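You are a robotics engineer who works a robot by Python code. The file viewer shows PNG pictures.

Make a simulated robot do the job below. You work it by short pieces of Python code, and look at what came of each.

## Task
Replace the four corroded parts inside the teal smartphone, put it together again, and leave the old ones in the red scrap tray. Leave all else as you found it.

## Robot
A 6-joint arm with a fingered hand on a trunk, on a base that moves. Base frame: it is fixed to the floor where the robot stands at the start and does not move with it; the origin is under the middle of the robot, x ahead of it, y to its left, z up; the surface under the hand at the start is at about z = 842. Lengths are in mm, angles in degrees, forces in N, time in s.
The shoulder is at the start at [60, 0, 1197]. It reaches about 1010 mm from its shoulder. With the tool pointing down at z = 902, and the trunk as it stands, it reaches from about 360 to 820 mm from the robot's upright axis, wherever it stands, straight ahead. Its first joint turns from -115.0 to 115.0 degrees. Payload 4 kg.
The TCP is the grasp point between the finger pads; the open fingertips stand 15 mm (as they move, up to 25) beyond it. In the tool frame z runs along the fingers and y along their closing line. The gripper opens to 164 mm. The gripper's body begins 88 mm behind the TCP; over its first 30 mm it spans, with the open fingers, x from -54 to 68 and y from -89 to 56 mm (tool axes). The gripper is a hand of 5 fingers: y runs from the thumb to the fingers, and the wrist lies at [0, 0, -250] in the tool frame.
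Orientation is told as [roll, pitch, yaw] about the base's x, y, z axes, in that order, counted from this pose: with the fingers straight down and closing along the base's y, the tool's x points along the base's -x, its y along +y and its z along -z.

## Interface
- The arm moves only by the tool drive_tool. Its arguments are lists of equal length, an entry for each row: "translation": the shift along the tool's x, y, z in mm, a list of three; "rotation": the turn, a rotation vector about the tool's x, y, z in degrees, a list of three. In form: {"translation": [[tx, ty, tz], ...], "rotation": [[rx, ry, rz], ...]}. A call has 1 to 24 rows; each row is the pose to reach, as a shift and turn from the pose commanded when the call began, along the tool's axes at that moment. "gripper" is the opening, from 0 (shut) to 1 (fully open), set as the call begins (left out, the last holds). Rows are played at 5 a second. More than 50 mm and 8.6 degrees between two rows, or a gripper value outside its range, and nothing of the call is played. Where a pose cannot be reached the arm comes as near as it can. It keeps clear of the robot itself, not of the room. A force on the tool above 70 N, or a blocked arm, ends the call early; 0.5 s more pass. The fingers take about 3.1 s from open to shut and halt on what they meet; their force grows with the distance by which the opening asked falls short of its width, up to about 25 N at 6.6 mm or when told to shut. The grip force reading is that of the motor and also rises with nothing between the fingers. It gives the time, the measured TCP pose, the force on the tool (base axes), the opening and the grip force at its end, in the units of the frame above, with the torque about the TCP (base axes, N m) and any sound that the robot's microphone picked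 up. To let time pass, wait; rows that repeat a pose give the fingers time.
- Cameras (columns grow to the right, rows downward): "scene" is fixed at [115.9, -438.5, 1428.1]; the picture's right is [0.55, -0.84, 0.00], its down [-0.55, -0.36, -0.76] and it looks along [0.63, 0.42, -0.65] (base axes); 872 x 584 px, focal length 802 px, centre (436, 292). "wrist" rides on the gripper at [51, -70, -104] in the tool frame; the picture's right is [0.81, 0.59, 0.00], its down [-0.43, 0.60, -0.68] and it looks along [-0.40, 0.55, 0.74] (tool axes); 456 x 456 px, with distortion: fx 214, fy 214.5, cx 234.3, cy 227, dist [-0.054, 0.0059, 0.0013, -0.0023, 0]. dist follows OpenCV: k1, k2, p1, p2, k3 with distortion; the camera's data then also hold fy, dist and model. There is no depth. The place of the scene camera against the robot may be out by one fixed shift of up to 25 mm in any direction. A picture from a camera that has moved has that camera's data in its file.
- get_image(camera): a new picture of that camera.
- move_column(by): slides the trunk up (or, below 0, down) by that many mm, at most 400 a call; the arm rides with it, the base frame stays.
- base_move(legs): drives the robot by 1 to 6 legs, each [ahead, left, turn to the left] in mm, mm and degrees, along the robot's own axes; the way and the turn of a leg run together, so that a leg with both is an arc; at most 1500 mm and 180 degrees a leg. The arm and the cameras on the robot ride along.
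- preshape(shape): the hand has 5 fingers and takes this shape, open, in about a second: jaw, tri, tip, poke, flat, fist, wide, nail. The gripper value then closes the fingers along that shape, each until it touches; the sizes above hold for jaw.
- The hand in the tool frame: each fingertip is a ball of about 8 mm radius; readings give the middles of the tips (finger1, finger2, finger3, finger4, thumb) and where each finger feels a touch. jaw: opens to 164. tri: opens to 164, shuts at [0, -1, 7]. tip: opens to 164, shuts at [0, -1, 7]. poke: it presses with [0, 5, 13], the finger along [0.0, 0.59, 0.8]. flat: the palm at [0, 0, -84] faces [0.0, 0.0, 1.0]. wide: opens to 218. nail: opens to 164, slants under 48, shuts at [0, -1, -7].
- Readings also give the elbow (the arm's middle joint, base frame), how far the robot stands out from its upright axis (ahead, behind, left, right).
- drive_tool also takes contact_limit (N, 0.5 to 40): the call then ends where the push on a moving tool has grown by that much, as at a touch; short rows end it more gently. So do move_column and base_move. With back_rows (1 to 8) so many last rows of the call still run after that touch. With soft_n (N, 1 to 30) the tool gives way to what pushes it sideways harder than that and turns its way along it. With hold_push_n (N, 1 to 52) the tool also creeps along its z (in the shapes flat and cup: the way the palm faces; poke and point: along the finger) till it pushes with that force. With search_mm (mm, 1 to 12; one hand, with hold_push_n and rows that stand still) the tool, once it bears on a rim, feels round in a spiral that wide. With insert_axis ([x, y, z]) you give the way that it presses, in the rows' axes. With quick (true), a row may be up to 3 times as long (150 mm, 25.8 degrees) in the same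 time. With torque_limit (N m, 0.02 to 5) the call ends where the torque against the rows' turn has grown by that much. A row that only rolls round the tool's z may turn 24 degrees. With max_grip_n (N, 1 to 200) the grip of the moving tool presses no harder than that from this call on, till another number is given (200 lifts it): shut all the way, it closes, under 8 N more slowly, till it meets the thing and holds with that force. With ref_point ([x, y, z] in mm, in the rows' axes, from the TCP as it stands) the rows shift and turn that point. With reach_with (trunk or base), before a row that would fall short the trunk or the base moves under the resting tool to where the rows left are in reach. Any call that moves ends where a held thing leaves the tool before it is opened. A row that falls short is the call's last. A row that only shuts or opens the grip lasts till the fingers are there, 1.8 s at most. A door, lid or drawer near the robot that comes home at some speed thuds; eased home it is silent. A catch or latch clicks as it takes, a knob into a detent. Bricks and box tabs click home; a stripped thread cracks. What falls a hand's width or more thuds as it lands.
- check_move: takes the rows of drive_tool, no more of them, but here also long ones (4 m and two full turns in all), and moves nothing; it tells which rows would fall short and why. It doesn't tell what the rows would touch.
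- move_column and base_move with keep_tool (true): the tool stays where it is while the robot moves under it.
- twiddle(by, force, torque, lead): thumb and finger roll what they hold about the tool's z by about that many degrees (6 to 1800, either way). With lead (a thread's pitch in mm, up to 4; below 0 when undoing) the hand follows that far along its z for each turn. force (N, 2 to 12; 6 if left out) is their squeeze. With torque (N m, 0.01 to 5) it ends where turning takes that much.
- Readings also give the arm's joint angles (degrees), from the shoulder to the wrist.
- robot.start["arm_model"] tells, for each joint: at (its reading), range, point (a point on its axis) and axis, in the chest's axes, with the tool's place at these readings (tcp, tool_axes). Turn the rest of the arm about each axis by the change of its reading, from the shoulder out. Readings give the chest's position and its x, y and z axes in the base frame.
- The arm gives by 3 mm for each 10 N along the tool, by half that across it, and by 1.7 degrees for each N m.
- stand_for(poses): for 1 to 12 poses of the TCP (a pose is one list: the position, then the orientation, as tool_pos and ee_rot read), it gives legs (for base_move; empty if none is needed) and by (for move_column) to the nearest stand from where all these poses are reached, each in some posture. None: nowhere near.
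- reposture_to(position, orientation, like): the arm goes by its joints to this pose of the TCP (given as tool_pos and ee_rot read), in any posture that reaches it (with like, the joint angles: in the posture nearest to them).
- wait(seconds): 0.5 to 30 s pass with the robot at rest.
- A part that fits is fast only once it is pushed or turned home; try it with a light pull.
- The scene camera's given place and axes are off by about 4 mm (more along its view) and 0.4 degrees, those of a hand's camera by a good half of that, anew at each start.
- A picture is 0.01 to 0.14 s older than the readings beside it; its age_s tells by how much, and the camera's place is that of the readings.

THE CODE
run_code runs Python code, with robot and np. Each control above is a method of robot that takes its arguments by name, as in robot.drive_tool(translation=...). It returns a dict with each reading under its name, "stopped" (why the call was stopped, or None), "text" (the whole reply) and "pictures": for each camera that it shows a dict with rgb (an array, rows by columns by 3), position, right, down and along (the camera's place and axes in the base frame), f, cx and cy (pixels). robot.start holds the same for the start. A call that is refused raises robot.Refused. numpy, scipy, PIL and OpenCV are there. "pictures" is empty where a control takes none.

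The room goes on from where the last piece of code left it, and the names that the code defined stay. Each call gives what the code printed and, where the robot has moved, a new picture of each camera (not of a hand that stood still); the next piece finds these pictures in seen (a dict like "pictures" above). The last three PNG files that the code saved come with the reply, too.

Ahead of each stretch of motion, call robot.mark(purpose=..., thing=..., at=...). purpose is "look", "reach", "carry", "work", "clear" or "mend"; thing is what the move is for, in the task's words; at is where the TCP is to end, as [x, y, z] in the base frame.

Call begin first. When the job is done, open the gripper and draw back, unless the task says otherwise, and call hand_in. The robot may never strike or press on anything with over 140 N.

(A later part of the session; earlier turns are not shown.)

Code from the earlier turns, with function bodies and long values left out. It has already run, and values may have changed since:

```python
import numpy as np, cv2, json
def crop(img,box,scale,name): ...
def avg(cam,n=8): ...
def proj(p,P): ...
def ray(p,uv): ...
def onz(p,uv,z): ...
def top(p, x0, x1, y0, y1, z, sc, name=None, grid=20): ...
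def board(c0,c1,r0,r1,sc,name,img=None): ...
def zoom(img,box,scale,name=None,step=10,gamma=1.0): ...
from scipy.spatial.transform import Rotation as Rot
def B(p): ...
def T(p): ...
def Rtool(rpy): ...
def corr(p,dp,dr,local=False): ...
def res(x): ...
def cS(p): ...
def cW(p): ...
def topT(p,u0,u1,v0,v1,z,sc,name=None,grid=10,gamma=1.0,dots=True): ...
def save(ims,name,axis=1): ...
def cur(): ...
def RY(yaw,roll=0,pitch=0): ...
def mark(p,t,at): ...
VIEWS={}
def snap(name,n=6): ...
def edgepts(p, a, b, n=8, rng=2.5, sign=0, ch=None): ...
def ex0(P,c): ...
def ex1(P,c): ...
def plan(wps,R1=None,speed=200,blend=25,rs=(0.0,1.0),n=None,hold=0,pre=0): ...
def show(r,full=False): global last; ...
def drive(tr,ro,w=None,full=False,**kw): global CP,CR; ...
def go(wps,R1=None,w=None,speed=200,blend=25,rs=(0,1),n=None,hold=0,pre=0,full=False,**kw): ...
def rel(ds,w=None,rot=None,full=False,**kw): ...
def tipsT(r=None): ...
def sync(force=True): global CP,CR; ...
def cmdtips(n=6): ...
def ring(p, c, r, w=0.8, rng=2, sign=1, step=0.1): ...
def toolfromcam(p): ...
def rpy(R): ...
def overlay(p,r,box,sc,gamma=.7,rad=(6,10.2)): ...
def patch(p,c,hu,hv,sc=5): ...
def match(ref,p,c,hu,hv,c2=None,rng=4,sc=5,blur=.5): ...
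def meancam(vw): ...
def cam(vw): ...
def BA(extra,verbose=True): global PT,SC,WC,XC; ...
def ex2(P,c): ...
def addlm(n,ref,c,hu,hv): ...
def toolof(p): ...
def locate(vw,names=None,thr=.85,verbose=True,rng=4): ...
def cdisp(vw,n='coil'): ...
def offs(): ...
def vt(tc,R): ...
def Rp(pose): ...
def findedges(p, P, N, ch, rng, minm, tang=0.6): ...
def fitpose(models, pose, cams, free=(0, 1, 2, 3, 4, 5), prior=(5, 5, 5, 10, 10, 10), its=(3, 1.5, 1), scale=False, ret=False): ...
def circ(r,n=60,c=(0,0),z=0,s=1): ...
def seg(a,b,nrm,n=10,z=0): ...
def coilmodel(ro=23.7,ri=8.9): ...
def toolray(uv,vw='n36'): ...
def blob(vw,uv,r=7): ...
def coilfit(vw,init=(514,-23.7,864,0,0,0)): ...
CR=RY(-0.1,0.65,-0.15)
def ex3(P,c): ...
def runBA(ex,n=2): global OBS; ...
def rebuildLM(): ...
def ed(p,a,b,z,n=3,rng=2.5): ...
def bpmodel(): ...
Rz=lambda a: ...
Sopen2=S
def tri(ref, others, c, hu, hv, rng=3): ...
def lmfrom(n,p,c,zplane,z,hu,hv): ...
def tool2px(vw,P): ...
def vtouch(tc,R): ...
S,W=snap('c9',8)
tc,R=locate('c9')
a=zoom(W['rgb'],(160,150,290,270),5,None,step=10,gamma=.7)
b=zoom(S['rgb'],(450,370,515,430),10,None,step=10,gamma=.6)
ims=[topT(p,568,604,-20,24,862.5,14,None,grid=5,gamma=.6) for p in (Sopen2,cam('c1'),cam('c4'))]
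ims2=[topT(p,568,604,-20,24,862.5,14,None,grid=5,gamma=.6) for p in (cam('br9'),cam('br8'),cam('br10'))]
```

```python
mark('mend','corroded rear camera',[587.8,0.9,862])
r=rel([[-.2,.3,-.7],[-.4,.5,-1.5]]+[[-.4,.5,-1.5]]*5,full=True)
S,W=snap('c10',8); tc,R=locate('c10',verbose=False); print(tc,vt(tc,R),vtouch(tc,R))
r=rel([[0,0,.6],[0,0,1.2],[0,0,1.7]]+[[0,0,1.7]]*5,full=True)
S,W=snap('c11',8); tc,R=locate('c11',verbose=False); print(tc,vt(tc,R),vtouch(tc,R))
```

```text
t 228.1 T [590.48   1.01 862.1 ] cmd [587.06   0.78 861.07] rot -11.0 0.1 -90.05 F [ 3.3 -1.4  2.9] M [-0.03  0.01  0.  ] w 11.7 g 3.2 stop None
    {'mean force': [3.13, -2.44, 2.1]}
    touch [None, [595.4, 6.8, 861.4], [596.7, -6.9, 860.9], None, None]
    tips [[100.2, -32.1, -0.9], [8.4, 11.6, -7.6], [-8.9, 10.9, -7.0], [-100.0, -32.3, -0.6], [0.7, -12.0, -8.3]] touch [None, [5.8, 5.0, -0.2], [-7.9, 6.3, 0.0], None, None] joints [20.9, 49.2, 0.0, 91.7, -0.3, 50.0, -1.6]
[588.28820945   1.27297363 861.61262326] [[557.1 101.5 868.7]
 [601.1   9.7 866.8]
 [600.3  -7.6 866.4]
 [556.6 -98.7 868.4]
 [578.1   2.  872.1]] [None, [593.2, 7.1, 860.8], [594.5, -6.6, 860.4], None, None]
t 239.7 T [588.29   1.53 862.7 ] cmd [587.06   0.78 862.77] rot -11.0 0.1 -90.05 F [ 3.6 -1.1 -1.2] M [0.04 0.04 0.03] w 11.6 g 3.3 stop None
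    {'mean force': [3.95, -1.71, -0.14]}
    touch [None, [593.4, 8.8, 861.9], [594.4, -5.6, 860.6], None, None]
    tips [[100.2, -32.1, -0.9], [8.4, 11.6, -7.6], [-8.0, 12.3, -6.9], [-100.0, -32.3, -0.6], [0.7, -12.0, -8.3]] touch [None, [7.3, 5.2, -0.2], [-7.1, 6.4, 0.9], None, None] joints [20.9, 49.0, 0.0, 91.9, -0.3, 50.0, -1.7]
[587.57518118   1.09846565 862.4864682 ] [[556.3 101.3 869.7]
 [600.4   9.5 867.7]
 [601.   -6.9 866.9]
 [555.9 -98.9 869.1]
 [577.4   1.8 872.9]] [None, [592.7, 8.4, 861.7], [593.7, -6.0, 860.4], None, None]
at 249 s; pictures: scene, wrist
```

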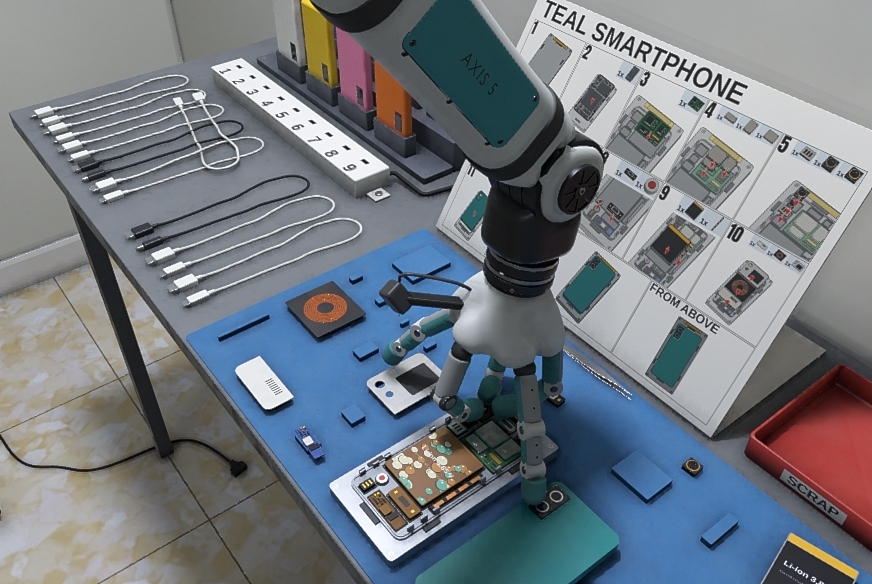

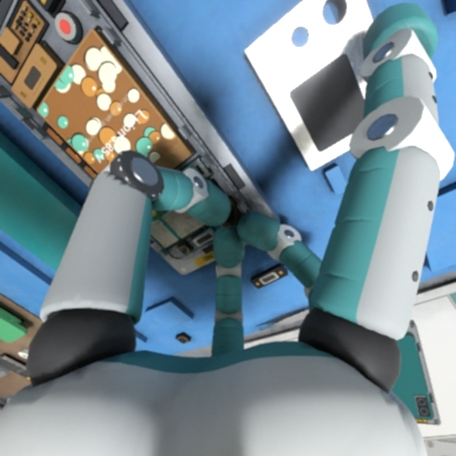

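```python
OBS={'cam2':(565.6,575.6,-4.1,5.9,862.4),'shield':(565,586,-38,-13.5,861.2),'ear':(589.5,597,-34,-15.5,860.8),'board':(547,586,-58,-9.2,858.7),'post':(583.3,591,10.4,12.3,865.5),'rim':(578.6,595.2,-7.4,9.2,859.1),'floor':(445,602,-61,13.5,858.1),'main':(580,593.8,-6,7.8,862.8)}
def sdbox(P,b):
    c=np.array([(b[0]+b[1])/2,(b[2]+b[3])/2,b[4]-10]); h=np.array([(b[1]-b[0])/2,(b[3]-b[2])/2,10])
    q=np.abs(P-c)-h; return np.linalg.norm(np.maximum(q,0),axis=-1)+np.minimum(q.max(-1),0)
NG=np.array([(l,s_,8.0) for l in (0,2.3,4.6) for s_ in np.linspace(-4.9,4.9,15)]+[(l,s_,8.0) for l in (1.1,3.5) for s_ in(-4.9,4.9)])
DIRS=[np.array([0,-1.]),np.array([.588,.809]),np.array([-.588,.809])]
def RTt(yaw,roll=0,pitch=0): return np.stack([T(c) for c in RY(yaw,roll,pitch).T],1)
def fsim(tc,Rm,r0,obs=OBS,tgt='main',rb=7.1):
    out=[]
    rs=np.arange(r0,3.9,-.2)
    for n in DIRS:
        mid=np.c_[rs[:,None]*n,-7.4-np.clip((22-rs)*.1,0,1.2)]
        tn=np.array([-n[1],n[0]]); off=np.c_[-NG[:,:1]*n+NG[:,1:2]*tn,NG[:,2]]
        M=tc+mid@Rm.T; N=M[:,None]+(off@Rm.T)[None]
        db=sdbox(M,obs[tgt])-rb; dn=sdbox(N,obs[tgt]); d=np.minimum(db,dn.min(1))
        k=np.argmax(d<0.02) if (d<0.02).any() else len(rs)-1
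        cl={o:min((sdbox(M[:k+1],b)-rb).min(),sdbox(N[:k+1],b).min()) for o,b in obs.items() if o!=tgt}
        j=dn[k].argmin()
        out.append(dict(r=round(rs[k],1),kind='none' if d[k]>.02 else 'ball' if db[k]<dn[k].min() else 'nail',p=N[k,j].round(1),s=round(NG[j,1],1),cl={o:round(v,1) for o,v in cl.items() if v<2.5}))
    return out
def tilt(yaw,a,b):
    # a: finger side lower (deg), b: thumb's right side higher (deg)
    ph=np.radians(yaw+90); e=np.array([np.cos(ph),np.sin(ph)]); n=np.array([-e[1],e[0]])
    rv=a*n-b*e; return yaw,rv[0],rv[1]
C=np.array([580,-6.])
for ph,a,b,t0,e0,z in [(30,0,0,2.8,12,860.8),(30,3,6,2.5,12,860.3),(36,0,0,2.8,12.5,860.5),(36,3,6,2.8,12.5,860.2),(24,3,8,2.6,11,860.3),(63,0,0,2.3,9.5,860.2),(45,2,4,2.5,13,860.2)]:
    e=np.array([np.cos(np.radians(ph)),np.sin(np.radians(ph))]); t=np.array([e[1],-e[0]]); tc=np.r_[C+e0*e+t0*t,z]
    print(ph,a,b,tc.round(1))
    for o in fsim(tc,RTt(*tilt(ph-90,a,b)),19.5): print('    ',o)
```

```text
30 0 0 [591.8  -2.4 860.8]
     {'r': np.float64(16.5), 'kind': 'nail', 'p': array([580.1,  -6. , 860.8]), 's': np.float64(2.8), 'cl': {'cam2': np.float64(1.7), 'shield': np.float64(-0.8), 'board': np.float64(1.7), 'rim': np.float64(1.5), 'floor': np.float64(2.3)}}
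     {'r': np.float64(14.5), 'kind': 'nail', 'p': array([593.3,   7.8, 861. ]), 's': np.float64(-2.8), 'cl': {'post': np.float64(0.4), 'rim': np.float64(1.6), 'floor': np.float64(2.3)}}
     {'r': np.float64(6.9), 'kind': 'nail', 'p': array([593.8,  -5.5, 861.4]), 's': np.float64(2.8), 'cl': {'rim': np.float64(2.3)}}
30 3 6 [591.6  -2.2 860.3]
     {'r': np.float64(16.3), 'kind': 'nail', 'p': array([580.1,  -5.6, 860.6]), 's': np.float64(2.8), 'cl': {'cam2': np.float64(1.4), 'shield': np.float64(-0.0), 'board': np.float64(1.9), 'rim': np.float64(1.2), 'floor': np.float64(2.1)}}
     {'r': np.float64(14.7), 'kind': 'ball', 'p': array([593.8,   7.9, 859.3]), 's': np.float64(-2.1), 'cl': {'post': np.float64(-0.4), 'rim': np.float64(-0.1), 'floor': np.float64(0.0)}}
     {'r': np.float64(7.1), 'kind': 'nail', 'p': array([593.8,  -5.8, 861.3]), 's': np.float64(3.5), 'cl': {'rim': np.float64(1.3), 'floor': np.float64(2.0)}}
36 0 0 [591.8  -0.9 860.5]
     {'r': np.float64(17.1), 'kind': 'nail', 'p': array([580. ,  -6. , 860.4]), 's': np.float64(2.8), 'cl': {'cam2': np.float64(2.0), 'shield': np.float64(-1.1), 'board': np.float64(1.4), 'rim': np.float64(1.1), 'floor': np.float64(2.0)}}
     {'r': np.float64(13.3), 'kind': 'nail', 'p': array([593.8,   7.6, 860.8]), 's': np.float64(-0.7), 'cl': {'post': np.float64(-1.2), 'rim': np.float64(1.5), 'floor': np.float64(2.0)}}
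     {'r': np.float64(6.5), 'kind': 'nail', 'p': array([593.7,  -5.8, 861.1]), 's': np.float64(4.9), 'cl': {'rim': np.float64(2.0)}}
36 3 6 [591.8  -0.9 860.2]
     {'r': np.float64(17.1), 'kind': 'nail', 'p': array([580. ,  -6. , 860.5]), 's': np.float64(2.8), 'cl': {'cam2': np.float64(2.0), 'shield': np.float64(-0.1), 'board': np.float64(1.7), 'rim': np.float64(1.1), 'floor': np.float64(2.0)}}
     {'r': np.float64(13.9), 'kind': 'ball', 'p': array([594. ,   8.1, 859.4]), 's': np.float64(-0.7), 'cl': {'post': np.float64(-1.9), 'rim': np.float64(0.1), 'floor': np.float64(0.1)}}
     {'r': np.float64(6.5), 'kind': 'nail', 'p': array([593.6,  -5.7, 861.4]), 's': np.float64(4.9), 'cl': {'rim': np.float64(1.2), 'floor': np.float64(1.8)}}
24 3 8 [591.1  -3.9 860.3]
     {'r': np.float64(15.5), 'kind': 'nail', 'p': array([580. ,  -5.8, 860.5]), 's': np.float64(2.8), 'cl': {'cam2': np.float64(1.2), 'shield': np.float64(0.1), 'board': np.float64(1.9), 'rim': np.float64(1.1), 'floor': np.float64(1.9)}}
     {'r': np.float64(16.1), 'kind': 'ball', 'p': array([593.8,   7.7, 858.6]), 's': np.float64(-3.5), 'cl': {'post': np.float64(1.0), 'rim': np.float64(-0.7), 'floor': np.float64(-0.6)}}
     {'r': np.float64(7.5), 'kind': 'nail', 'p': array([593.6,  -5.8, 861.2]), 's': np.float64(1.4), 'cl': {'rim': np.float64(1.2), 'floor': np.float64(2.0)}}
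63 0 0 [586.4   1.4 860.2]
     {'r': np.float64(13.9), 'kind': 'nail', 'p': array([580.3,  -5.9, 860.4]), 's': np.float64(2.1), 'cl': {'cam2': np.float64(2.2), 'shield': np.float64(-1.4), 'board': np.float64(1.1), 'rim': np.float64(1.1), 'floor': np.float64(1.8)}}
     {'r': np.float64(11.7), 'kind': 'nail', 'p': array([580.4,   7.7, 860.6]), 's': np.float64(-4.9), 'cl': {'post': np.float64(-3.9), 'rim': np.float64(1.4), 'floor': np.float64(1.9)}}
     {'r': np.float64(13.9), 'kind': 'nail', 'p': array([593.7,   7.5, 860.4]), 's': np.float64(-2.1), 'cl': {'post': np.float64(1.5), 'rim': np.float64(1.1), 'floor': np.float64(1.8)}}
45 2 4 [591.    1.4 860.2]
     {'r': np.float64(17.3), 'kind': 'nail', 'p': array([580. ,  -5.6, 860.3]), 's': np.float64(2.8), 'cl': {'cam2': np.float64(2.1), 'shield': np.float64(-0.5), 'board': np.float64(1.5), 'rim': np.float64(1.1), 'floor': np.float64(1.9)}}
     {'r': np.float64(11.1), 'kind': 'nail', 'p': array([593.4,   7.6, 860.3]), 's': np.float64(1.4), 'cl': {'post': np.float64(-4.2), 'rim': np.float64(0.9), 'floor': np.float64(1.1)}}
     {'r': np.float64(8.1), 'kind': 'nail', 'p': array([593.6,   6.8, 860.5]), 's': np.float64(-4.9), 'cl': {'rim': np.float64(1.4), 'floor': np.float64(1.8)}}
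at 249 s; pictures: none, as the robot has not moved
```

```python
res=[]
for ph in (20,24,28):
  for a in (0,2,4):
    for b in (2,4,6):
      for t0 in (2.4,2.9):
        for e0 in (11,12):
            e=np.array([np.cos(np.radians(ph)),np.sin(np.radians(ph))]); t=np.array([e[1],-e[0]]); tc=np.r_[C+e0*e+t0*t,860.5]; Rm=RTt(*tilt(ph-90,a,b))
            for it in range(2):
                o=fsim(tc,Rm,18.5); m=min(v for f in o for k,v in f['cl'].items() if k in('shield','rim','floor','ear','board')); tc[2]-=m
            o=fsim(tc,Rm,18.5)
            dep=[round(862.8-f['p'][2],1) for f in o]
            res.append((ph,a,b,t0,e0,tc.round(1).tolist(),[float(x) for x in dep],[float(f['r']) for f in o],[f['kind'][0] for f in o],[float(f['s']) for f in o],float(o[0]['cl'].get('cam2',2.5)),float(o[1]['cl'].get('post',2.5))))
res.sort(key=lambda r:-min(r[6][0],r[6][1],r[6][2]+.4,r[10]+.6,r[11]+.6))
for r_ in res[:14]: print(r_)
```

```text
(20, 2, 4, 2.9, 11, [591.3, -5.0, 860.7], [1.9, 3.1, 1.5], [15.3, 16.3, 7.1], ['n', 'n', 'n'], [3.5, -4.9, 0.0], 1.3, 2.5)
(20, 2, 4, 2.9, 12, [592.3, -4.6, 860.6], [2.1, 2.9, 1.5], [16.3, 14.5, 6.3], ['n', 'n', 'n'], [3.5, -4.9, 0.7], 1.3, 2.5)
(20, 2, 6, 2.9, 12, [592.3, -4.6, 860.6], [2.2, 3.3, 1.5], [16.3, 14.5, 6.3], ['n', 'n', 'n'], [3.5, -4.9, 0.7], 1.3, 2.5)
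(24, 2, 4, 2.9, 12, [592.1, -3.8, 860.6], [2.0, 3.0, 1.5], [16.3, 15.1, 6.5], ['n', 'n', 'n'], [2.8, -4.9, 1.4], 1.5, 1.9)
(20, 4, 2, 2.9, 11, [591.3, -5.0, 860.3], [1.8, 3.4, 2.0], [15.3, 16.3, 7.1], ['n', 'n', 'n'], [3.5, -4.9, 0.0], 1.3, 2.5)
(20, 4, 2, 2.9, 12, [592.3, -4.6, 860.3], [1.8, 3.0, 1.9], [16.3, 14.5, 6.3], ['n', 'n', 'n'], [3.5, -4.9, 0.7], 1.3, 2.5)
(20, 4, 4, 2.9, 12, [592.3, -4.6, 860.5], [1.8, 3.2, 1.7], [16.3, 14.5, 6.3], ['n', 'n', 'n'], [3.5, -4.9, 0.7], 1.3, 2.5)
(24, 4, 2, 2.9, 11, [591.2, -4.2, 860.3], [1.8, 3.3, 2.0], [15.3, 15.9, 7.3], ['n', 'n', 'n'], [2.8, -4.2, 0.7], 1.5, 1.6)
(24, 4, 2, 2.9, 12, [592.1, -3.8, 860.3], [1.8, 3.2, 1.9], [16.3, 15.1, 6.5], ['n', 'n', 'n'], [2.8, -4.2, 1.4], 1.5, 2.1)
(24, 2, 4, 2.9, 11, [591.2, -4.2, 860.7], [1.9, 3.0, 1.4], [15.3, 15.9, 7.3], ['n', 'n', 'n'], [2.8, -4.2, 0.7], 1.5, 1.4)
(24, 2, 6, 2.9, 12, [592.1, -3.8, 860.6], [2.1, 3.4, 1.4], [16.3, 15.1, 6.5], ['n', 'n', 'n'], [2.8, -4.9, 1.4], 1.5, 1.7)
(24, 2, 6, 2.9, 11, [591.2, -4.2, 860.7], [2.0, 3.4, 1.3], [15.3, 16.1, 7.3], ['n', 'n', 'n'], [2.8, -4.2, 0.7], 1.5, 1.3)
(20, 2, 2, 2.9, 11, [591.3, -5.0, 860.8], [1.7, 2.6, 1.4], [15.3, 16.3, 7.1], ['n', 'n', 'n'], [3.5, -4.9, 0.0], 1.3, 2.5)
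(20, 2, 2, 2.9, 12, [592.3, -4.6, 860.8], [1.7, 2.4, 1.4], [16.3, 14.5, 6.3], ['n', 'n', 'n'], [3.5, -4.9, 0.7], 1.3, 2.5)
at 249 s; pictures: none, as the robot has not moved
```

```python
ph=27; e=np.array([np.cos(np.radians(ph)),np.sin(np.radians(ph))]); t=np.array([e[1],-e[0]]); tcG=np.r_[C+11.7*e+2.7*t,860.4]; RG=RY(*tilt(ph-90,3.5,3)); print(tcG,tilt(ph-90,3.5,3),rpy(RG))
for o in fsim(tcG,RTt(*tilt(ph-90,3.5,3)),18.8): print(o)
mark('mend','corroded rear camera',tcG)
CP=np.array([587.3,1.0,862.4])
r=go([[588.5,0,868.5],[tcG[0],tcG[1],868],[tcG[0],tcG[1],864.5]],RY(*tilt(ph-90.3,3.5,3)),w=21,speed=40,blend=3,rs=(.2,.85),pre=1,hold=1,max_grip_n=200,full=True)
S,W=snap('c12',8); tc,R=locate('c12'); print(vt(tc,R))
a=topT(cam('c12'),555,610,-25,25,861.6,16,None,grid=5,gamma=.7)
b=topT(S,555,610,-25,25,861.6,16,None,grid=5,gamma=.7)
save([a,b],'a.png',1)
```

```text
[591.65055068  -3.09402877 860.4       ] (-63, np.float64(-4.261986321653517), np.float64(1.7565513354406472)) [ -3.5   -3.   -62.91]
{'r': np.float64(16.2), 'kind': 'nail', 'p': array([580.1,  -5.8, 860.9]), 's': np.float64(2.8), 'cl': {'cam2': np.float64(1.5), 'shield': np.float64(0.0), 'board': np.float64(2.3), 'rim': np.float64(1.7)}}
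{'r': np.float64(15.0), 'kind': 'nail', 'p': array([593.2,   7.7, 859.6]), 's': np.float64(-3.5), 'cl': {'post': np.float64(0.8), 'rim': np.float64(0.2), 'floor': np.float64(0.5)}}
{'r': np.float64(7.0), 'kind': 'nail', 'p': array([593.7,  -5.5, 861.1]), 's': np.float64(2.1), 'cl': {'rim': np.float64(1.5), 'floor': np.float64(1.9)}}
t 252.8 T [591.61  -1.99 864.1 ] cmd [591.65  -3.09 864.5 ] rot -3.5 -2.7 -63.05 F [-0.2  0.3 -0.4] M [ 0.01 -0.03  0.02] w 21.0 g 0.1 stop None
    tips [[110.4, -36.5, -9.0], [11.1, 14.8, -7.7], [-10.9, 15.1, -8.3], [-113.0, -37.4, -10.9], [1.0, -17.6, -6.6]] touch None joints [19.5, 44.4, 0.0, 100.1, -6.5, 37.4, -22.4]
c12 tool [591.35  -2.49 864.47] [ -3.39  -2.53 -62.94] corr [ 0.02  0.04  0.09  0.01 -0.01 -0.  ] [('blob1', 0.97, [-0.2, 0.0]), ('blob2', 0.98, [0.2, -0.0]), ('brkA', 0.96, [0.9, -0.3]), ('brkB', 1.0, [-0.3, 0.4]), ('scrFR', 0.97, [-0.0, -0.0])]
[[ 509.    79.8  870.7]
 [ 599.7   14.6  870.8]
 [ 610.    -4.8  872.3]
 [ 609.8 -119.2  882.6]
 [ 575.4   -9.1  872.1]]
at 253 s; pictures: scene, wrist, a.png
```

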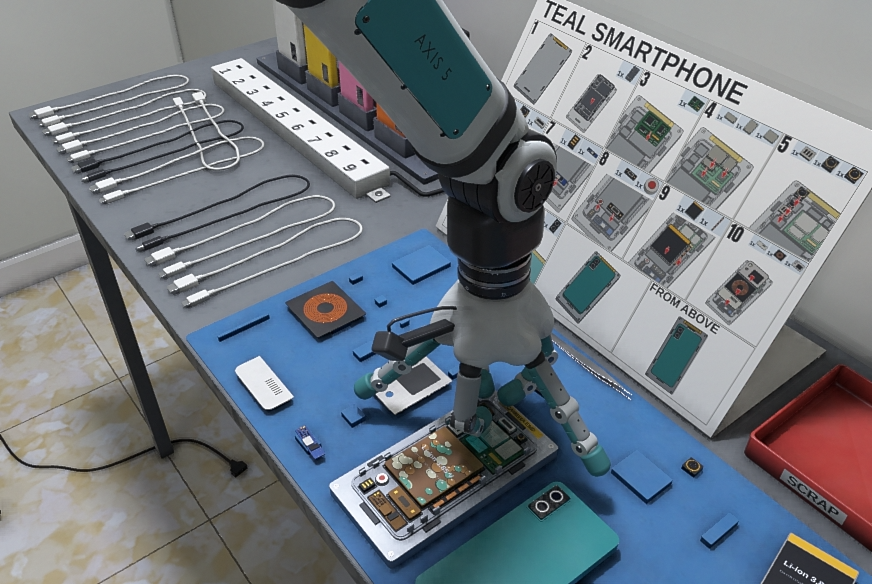

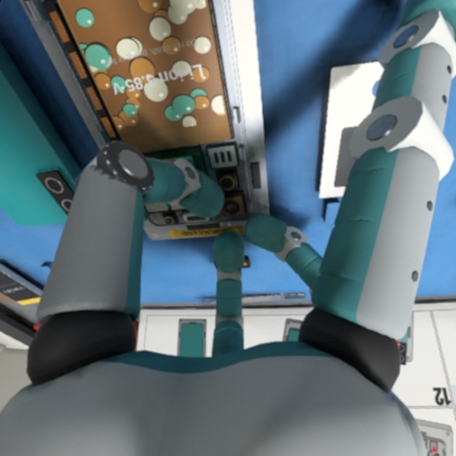

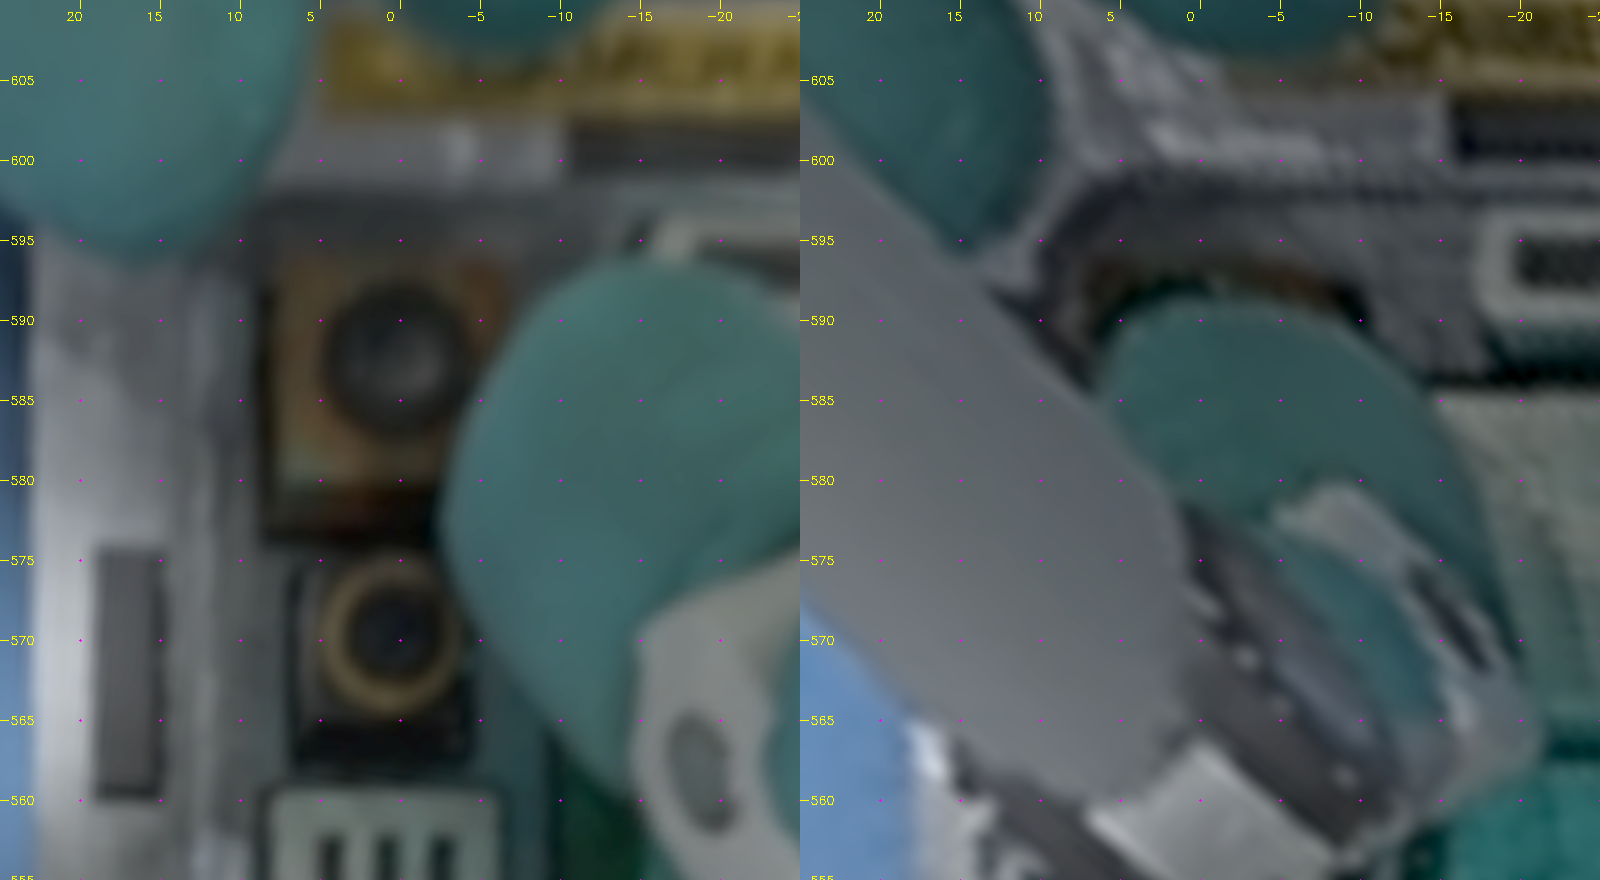

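```python
r=rel([[0,-.5,-1],[0,-.7,-2],[0,-.7,-2.8],[0,-.7,-3.5],[0,-.7,-4.2],[0,-.7,-4.9],[0,-.7,-5.6]],contact_limit=3,full=True)
S,W=snap('c13',8); tc,R=locate('c13'); print(vt(tc,R),vtouch(tc,R),offs())
```

```text
t 255.0 T [592.99  -3.84 859.5 ] cmd [592.92  -3.96 859.11] rot -3.5 -2.7 -63.15 F [0.5 0.8 1.3] M [-0.01  0.02 -0.04] w 21.6 g 0.0 stop stopped in row 7: the force on the tool changed by as much as was asked; the commanded pose now lies on the row's line, as far along as the tool got
    {'stopped in row 7': "the force on the tool changed by as much as was asked; the commanded pose now lies on the row's line, as far along as the tool got"}
    touch [None, None, None, None, [582.2, -14.6, 860.5]]
    tips [[110.4, -36.5, -9.0], [11.1, 14.8, -7.7], [-10.9, 15.1, -8.3], [-113.0, -37.4, -10.9], [0.5, -18.5, -8.2]] touch [None, None, None, None, [-4.8, -14.5, 0.1]] joints [19.6, 45.0, 0.0, 99.8, -6.5, 37.1, -22.3]
c13 tool [591.98  -3.21 860.48] [ -3.48  -2.6  -63.08] corr [-0.14 -0.04  0.33  0.04 -0.09  0.12] [('blob1', 0.93, [-0.1, -0.4]), ('blob2', 0.98, [0.1, 0.1]), ('brkB', 0.98, [-0.1, 0.6]), ('scrFR', 0.95, [0.3, -0.1])]
[[ 509.8   79.3  866.7]
 [ 600.4   13.9  866.8]
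 [ 610.6   -5.6  868.3]
 [ 610.1 -119.9  878.7]
 [ 575.5  -10.5  869.8]] [None, None, None, None, [581.2, -14.0, 861.5]] [None, None, None, None, [-5.3, 4.0, 8.3]]
at 255 s; pictures: scene, wrist
```

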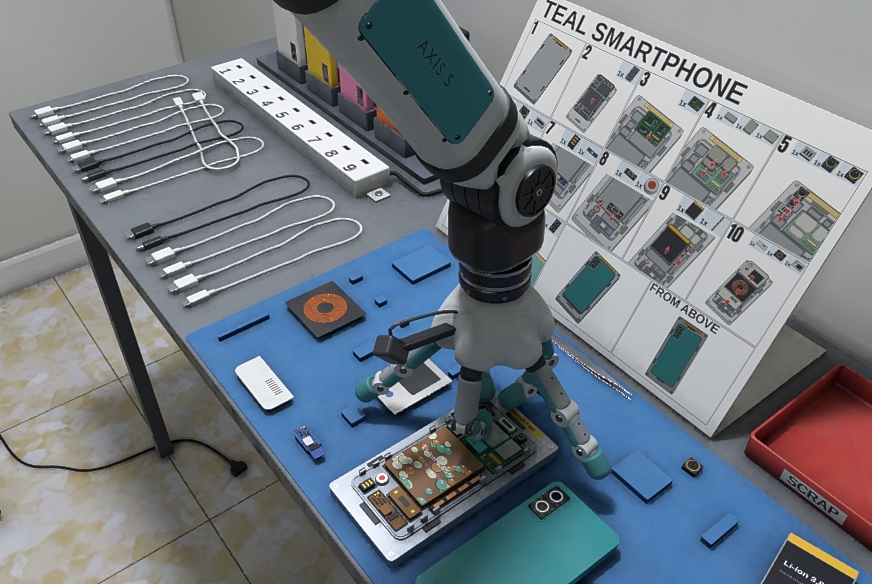

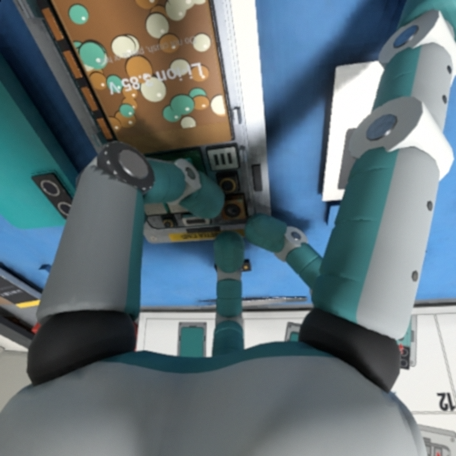

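```python
mark('work','corroded rear camera',tcG)
r=rel([[0,0,-.3],[0,0,-.6]]+[[0,0,-.7]]*5,w=0,max_grip_n=7.5,full=True)
S,W=snap('c14',4); tc,R=locate('c14'); print(vt(tc,R),vtouch(tc,R),offs())
```

```text
t 256.9 T [592.38  -3.62 859.1 ] cmd [592.92  -3.96 858.41] rot -3.5 -2.7 -62.95 F [ 0.2 -1.5  3. ] M [-0.02  0.02  0.03] w 14.3 g 7.6 stop None
    {'mean force': [1.15, -1.13, 2.28]}
    touch [None, [595.7, 7.0, 859.5], [595.4, -5.1, 861.9], None, [579.7, -8.1, 860.5]]
    tips [[100.5, -33.2, 0.1], [9.7, 13.1, -8.1], [-5.2, 7.0, -7.8], [-98.8, -32.3, 0.2], [0.1, -17.0, -8.3]] touch [None, [7.9, 7.7, -1.2], [-2.8, 1.9, -2.8], None, [1.7, -13.4, -0.7]] joints [19.6, 45.0, 0.0, 99.9, -6.5, 37.0, -22.3]
c14 tool [591.26  -3.13 859.81] [ -3.39  -2.56 -62.93] corr [-0.69  0.57  0.3   0.04 -0.03  0.02] [('blob1', 0.96, [-0.2, -0.1]), ('blob2', 0.98, [0.2, 0.1]), ('scrFR', 0.93, [-0.0, -0.0])]
[[ 516.    71.3  857.2]
 [ 598.8   12.   866.7]
 [ 600.1   -4.1  867.4]
 [ 607.4 -105.6  865.9]
 [ 576.4  -10.2  869.1]] [None, [594.6, 7.5, 860.2], [594.3, -4.6, 862.6], None, [578.6, -7.6, 861.2]] [None, [-1.8, -5.4, 6.9], [2.4, -5.1, 5.0], None, [1.6, 3.6, 7.6]]
at 257 s; pictures: scene, wrist
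```

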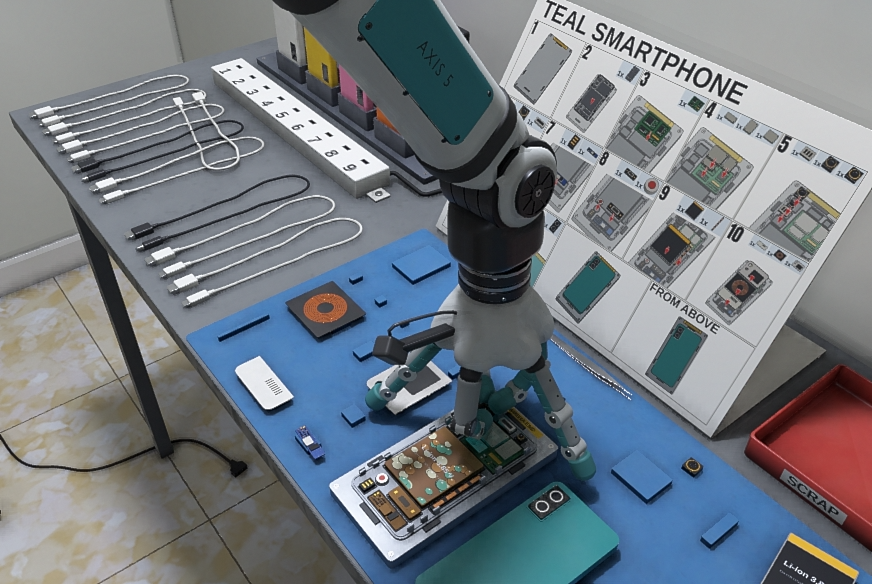

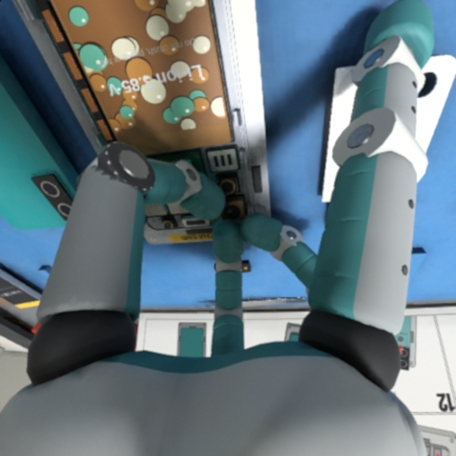

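```python
r=rel([[0,0,0],[-.1,.1,.3],[-.2,.2,.8],[-.2,.2,1.4],[-.2,.2,2],[-.2,.2,2.6],[-.2,.2,3.3],[-.2,.2,4],[-.2,.2,5],[-.2,.2,6.5],[-.2,.2,8.5],[-.2,.2,11]],w=0,max_grip_n=9.5,full=True)
S,W=snap('c15',4); tc,R=locate('c15'); print(vt(tc,R),vtouch(tc,R),offs())
a=zoom(W['rgb'],(160,150,290,270),5,None,step=10,gamma=.7); b=zoom(S['rgb'],(450,370,515,430),10,None,step=10,gamma=.6)
save([a,b],'a.png')
```

```text
t 259.8 T [591.55  -2.43 870.4 ] cmd [592.72  -3.76 869.41] rot -3.4 -2.8 -63.05 F [ 0.4 -0.4  0.3] M [-0.    0.01  0.03] w 13.6 g 6.2 stop None
    {'heard': 'pop'}
    touch [None, [594.4, 7.0, 870.2], [594.2, -3.2, 873.3], None, [579.8, -5.9, 871.1]]
    tips [[89.9, -28.7, 5.4], [7.5, 12.2, -7.8], [-4.5, 5.9, -6.7], [-88.9, -28.5, 4.7], [0.1, -17.0, -8.3]] touch [None, [7.1, 6.8, -0.6], [-2.0, 1.9, -2.9], None, [2.2, -12.1, -0.1]] joints [19.6, 43.9, 0.0, 100.1, -6.4, 37.9, -22.4]
c15 tool [591.85  -2.9  869.64] [ -3.39  -2.6  -62.98] corr [ 0.73 -0.31 -0.4  -0.01  0.01 -0.01] [('blob1', 0.97, [-0.2, 0.1]), ('blob2', 0.98, [0.3, -0.0]), ('scrFR', 0.97, [-0.0, -0.1])]
[[525.3  63.8 861.9]
 [599.6   9.8 876.4]
 [599.4  -3.8 876.2]
 [606.7 -95.2 870.7]
 [576.9  -9.9 878.9]] [None, [594.7, 6.5, 869.5], [594.5, -3.6, 872.5], None, [580.1, -6.4, 870.4]] [None, [-0.4, -5.4, 7.2], [2.5, -4.0, 3.8], None, [2.1, 4.9, 8.2]]
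at 260 s; pictures: scene, wrist, a.png
```

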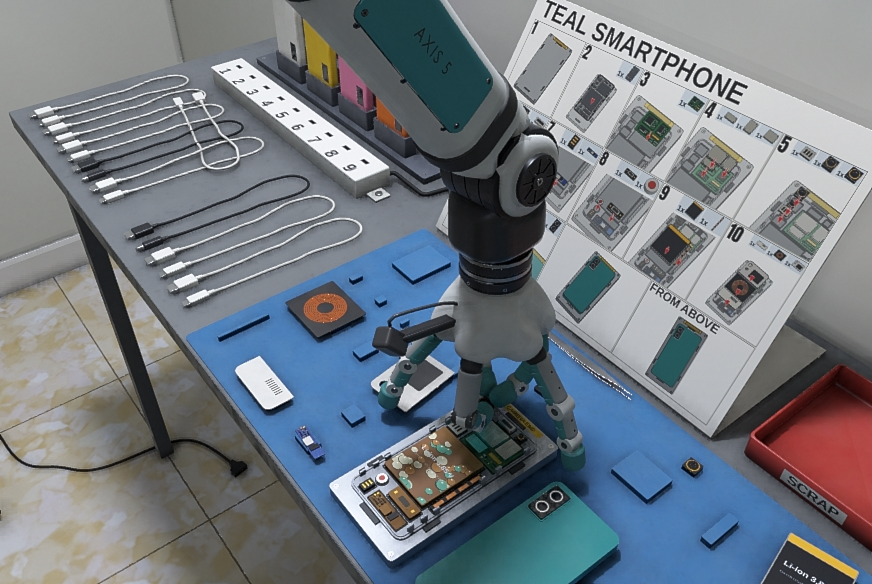

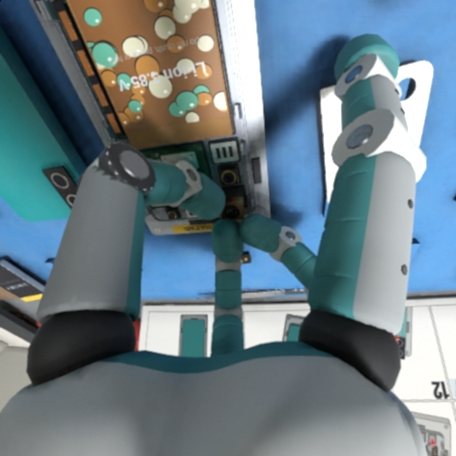

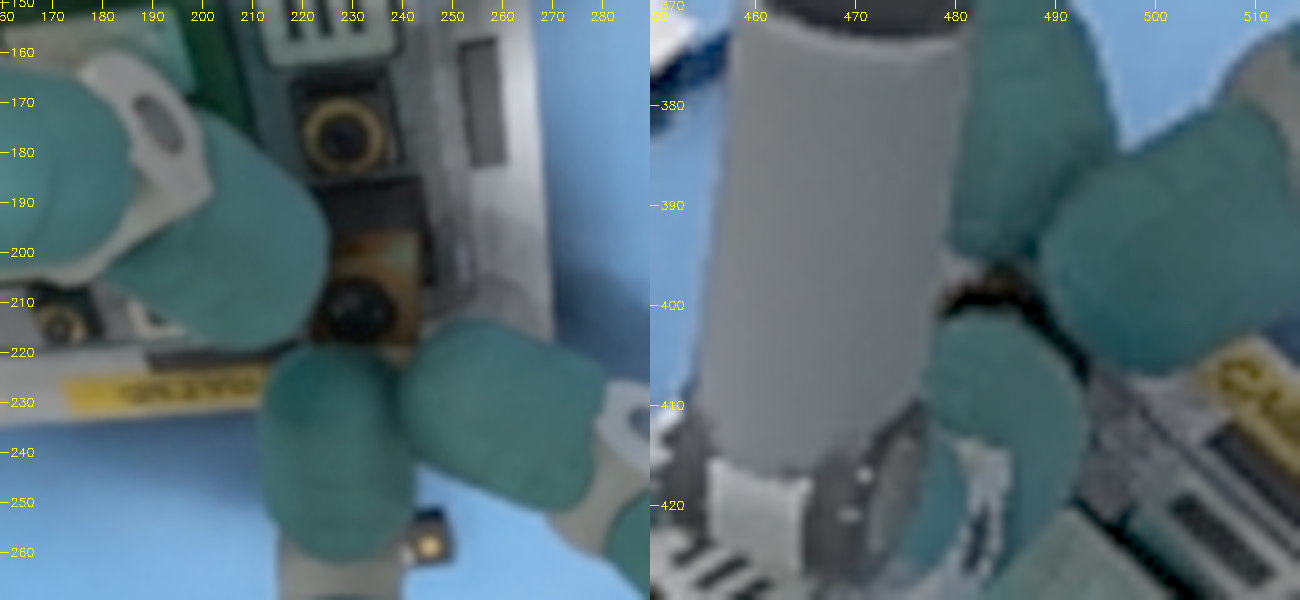

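```python
print(list(VIEWS))
ims=[topT(p,700,950,-420,-120,870,2.2,None,grid=20,gamma=.8) for p in (Sopen2,cam('c1'))]
save(ims,'a.png')
zoom(Sopen2['rgb'],(720,340,872,584),4,'b.png',step=20)
def chk(P,R):
    tr=(B(P)-B(CP))@CR; ro=Rot.from_matrix(CR.T@R).as_rotvec(degrees=True)
    t=robot.check_move(translation=[tr.tolist()],rotation=[ro.tolist()]); return t['text'][:330]
for P,R in [((790,-250,850),RY(-90)),((790,-250,850),RY(-90,0,-10)),((810,-270,850),RY(-90,0,-10)),((790,-250,890),RY(-90,0,-10))]:
    print(P,chk(P,R))
```

```text
['0', '1', '2', 'cover_grip', 'cover_up', 'cover_over', 'cover_down', 'cover_set', 'coil_over', 'coil_pre', 'coil_a', 'coil_b', 'coil_c', 'coil_d', 'coil_e', 'coil_f', 'coil_g', 'coil_h', 'coil_pad', 'coil_drop', 'c2a', 'c2b', 'c2c', 'c2d', 'n62', 'n54', 'n46', 'n36', 'c3a', 'c3b', 'c3c', 'c3d', 'c3e', 'c3f', 'c3g', 'c3h', 'c3i', 'c3j', 'c3k', 'b0', 'b1', 'b2', 'b3', 'b4', 'b5', 't0', 'br1', 'br2', 'br3', 'br4', 'br5', 'br6', 'br7', 'br8', 'br9', 'br10', 'br11', 'br12', 'br13', 'c1', 'c2', 'c3', 'c4', 'c5', 'c6', 'c7', 'c8', 'c9', 'c10', 'c11', 'c12', 'c13', 'c14', 'c15']
(790, -250, 850) would fall short: row 1 (row 1: the arm is stretched; short by 31.0 mm and 3.0 degrees; no clear posture reaches the last pose from here; it does with the base 71.0 mm ahead and -71.0 to the left; it does with the tool turned by [-10.0, -28.0, 0.0] degrees about the base axes; with reach_with the robot looks for a place from whi
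(790, -250, 850) every row is in reach
fingertips at the last pose, as now bent (base frame): [[669.0, -398.0, 839.0], [679.0, -488.0, 859.0], [669.0, -498.0, 856.0], [612.0, -566.0, 838.0], [649.0, -486.0, 853.0]]
(810, -270, 850) would fall short: row 1 (row 1: the arm is stretched; short by 16.0 mm and 1.0 degrees; no clear posture reaches the last pose from here; it does with the base 100.0 mm ahead and 0.0 to the left; it does with the tool turned by [-10.0, -28.0, 0.0] degrees about the base axes; with reach_with the robot looks for a place from whic
(790, -250, 890) every row is in reach
fingertips at the last pose, as now bent (base frame): [[668.0, -399.0, 879.0], [679.0, -488.0, 899.0], [669.0, -498.0, 896.0], [612.0, -566.0, 878.0], [649.0, -486.0, 893.0]]
at 260 s; pictures: scene, wrist, a.png, b.png
```

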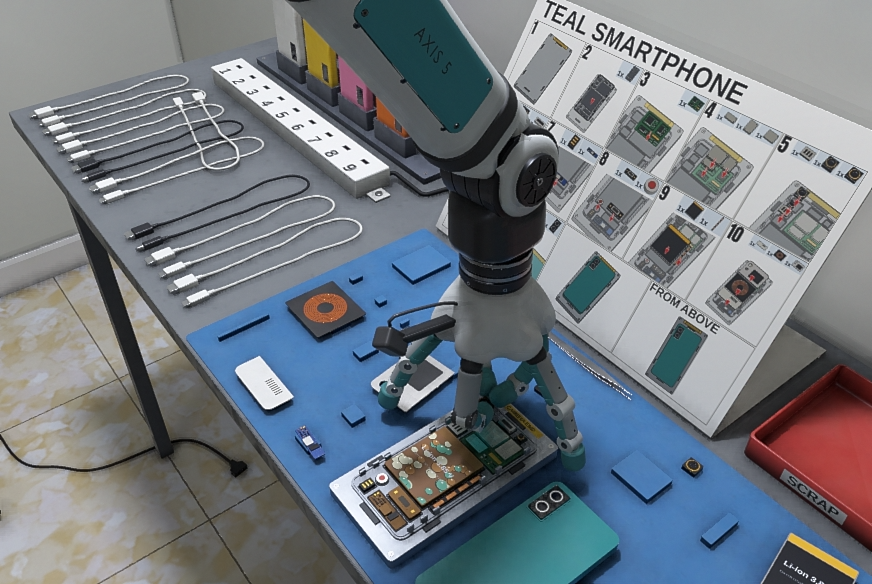

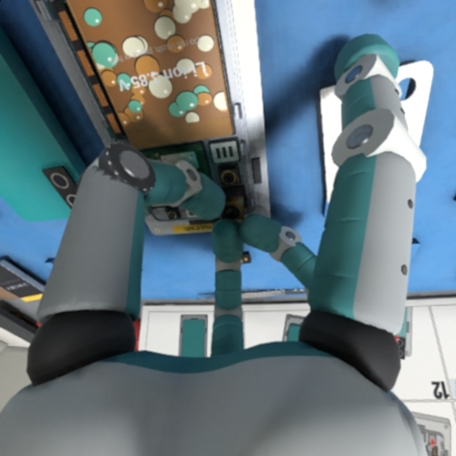

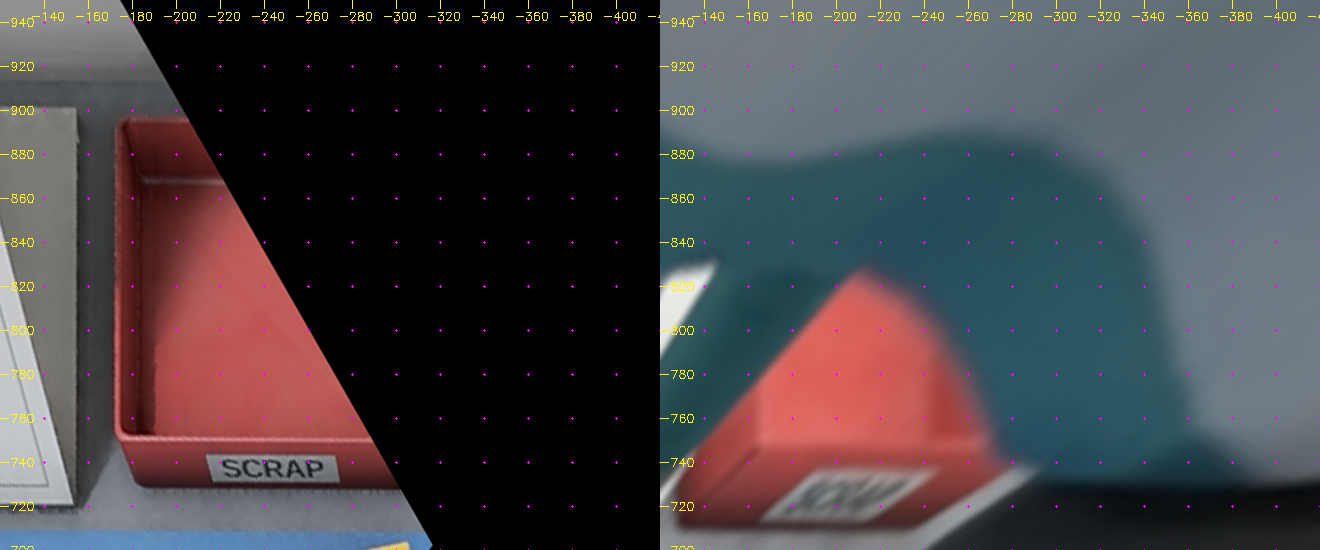

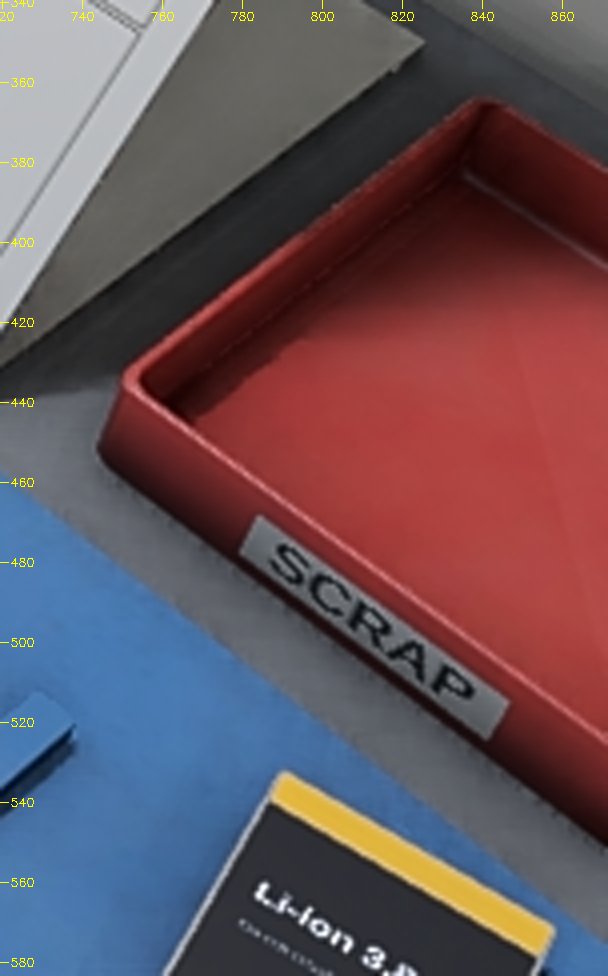

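```python
def handpts(rt=17,rf=12,idle=1.):
    # spheres (x,y,z,radius) in tool frame
    P=[]
    for n,r0 in zip(DIRS,(rt,rf,rf)):
        pts=np.array([(r0,-8),(r0+18.6,-20),(r0*.6+45,-40),(45,-90)])
        for a,b in zip(pts[:-1],pts[1:]):
            for s_ in np.linspace(0,1,6): q=a+(b-a)*s_; P.append((*(q[0]*n),q[1],10.))
    for sx in(1,-1):
        n=np.array([sx*.951,-.309]); tip=np.array([118,-11])*(1-idle)+np.array([94,5.4])*idle
        pts=np.array([tip,tip*.45+np.array([45,-90])*.55+[14,6],(45,-90)])
        for a,b in zip(pts[:-1],pts[1:]):
            for s_ in np.linspace(0,1,7): q=a+(b-a)*s_; P.append((*(q[0]*n),q[1],10.))
    P+=[(0,0,-110,58),(0,0,-150,48),(0,0,-200,45),(0,0,-250,55),(51,-70,-112,22)]
    return np.array(P)
ENV={'mat':(415,729,-330,279,842.3),'table':(405,910,-600,600,840.3),'wN':(750,753,-301,-173,869),'wL':(750,896,-176,-173,869),'wR':(750,896,-301,-298,869),'wF':(893,896,-301,-173,869),'spcam':(694,709,-162,-147,847.2),'spbat':(640,722,-318,-248,847.5),'Bp':(641,675,-154,-112,848.3),'pl':(648,686,-215,-205,848.3),'cover':(433,589,-171,-95,858.5),'jig':(429,619,-71,23,857.5),'phone':(445,602,-61,13.5,865.5)}
def clear(tc,Rm,H,env=ENV,thr=12):
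    P=np.array(tc)+H[:,:3]@Rm.T; out={}
    for k,b in env.items():
        c=np.array([(b[0]+b[1])/2,(b[2]+b[3])/2,b[4]-50]); h=np.array([(b[1]-b[0])/2,(b[3]-b[2])/2,50]); q=np.abs(P-c)-h
        d=(np.linalg.norm(np.maximum(q,0),axis=-1)+np.minimum(q.max(-1),0)-H[:,3]).min()
        if d<thr: out[k]=round(float(d),1)
    df=np.maximum((740+.36*(P[:,2]-840)-P[:,0])*.94,0); dv=np.maximum(-145-P[:,1],0); d=(np.hypot(df,dv)-H[:,3]).min()
    if d<thr+10: out['board']=round(float(d),1)
    return out
for P,yaw,a,b in [((792,-245,868),-60,-10,0),((792,-245,868),-60,-10,2),((788,-240,868),-63,-9,0),((795,-245,868),-65,-12,0),((795,-245,866),-65,-12,-2)]:
    tl=tilt(yaw,a,b); print(P,yaw,a,b,clear(P,RTt(*tl),handpts(17,11,1)),clear(P,RTt(*tl),handpts(21,21,0)),chk(P,RY(*tl))[:75])
```

```text
(792, -245, 868) -60 -10 0 {'mat': 5.3, 'table': 7.3, 'wN': 3.7} {'wN': 1.6} every row is in reach
fingertips at the last pose, as now bent (base frame)
(792, -245, 868) -60 -10 2 {'mat': 2.2, 'table': 4.2, 'wN': 3.6} {'wN': 1.5, 'spcam': 11.8} every row is in reach
fingertips at the last pose, as now bent (base frame)
(788, -240, 868) -63 -9 0 {'mat': 5.8, 'table': 7.8, 'wN': 2.2, 'spcam': 10.6} {'wN': 0.1} every row is in reach
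fingertips at the last pose, as now bent (base frame)
(795, -245, 868) -65 -12 0 {'mat': 4.8, 'table': 6.4, 'wN': 3.0, 'wL': 7.5} {'wN': 0.8} every row is in reach
fingertips at the last pose, as now bent (base frame)
(795, -245, 866) -65 -12 -2 {'mat': 5.8, 'table': 1.3, 'wN': 1.5, 'wL': 7.9} {'wN': -1.0} every row is in reach
fingertips at the last pose, as now bent (base frame)
at 260 s; pictures: scene, wrist
```

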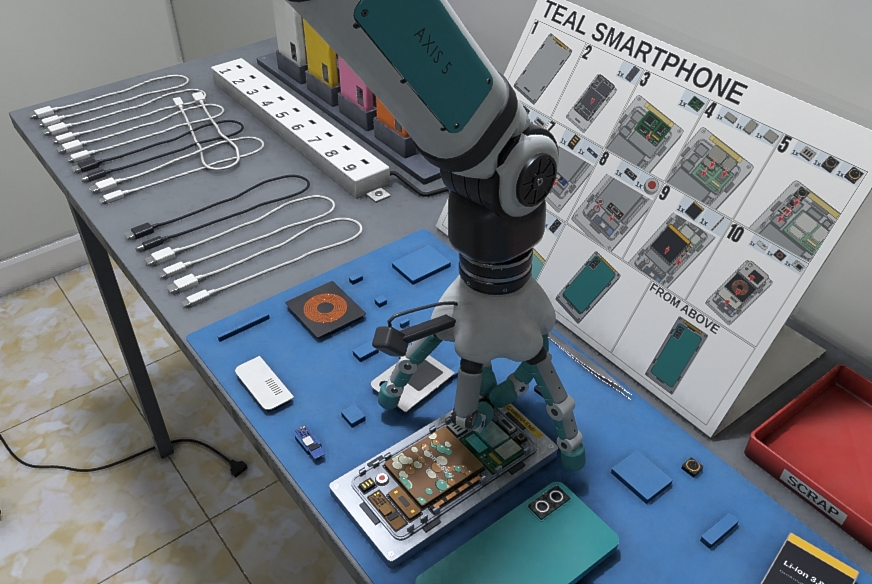

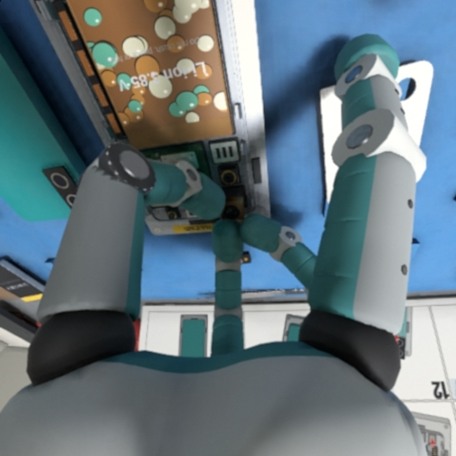

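```python
ims=[]
for vw in ['0','1','cover_over','cover_set','br10','coil_over']:
    try:
        p=cam(vw); im=topT(p,620,940,-480,-140,845,1.6,None,grid=40,gamma=.8); cv2.putText(im,vw,(200,60),0,.8,(255,255,255),2); ims.append(im)
    except Exception as ex: print(vw,ex)
save([np.concatenate(ims[:3],1),np.concatenate(ims[3:6],1)],'a.png',0)
```

```text
at 260 s; pictures: a.png
```

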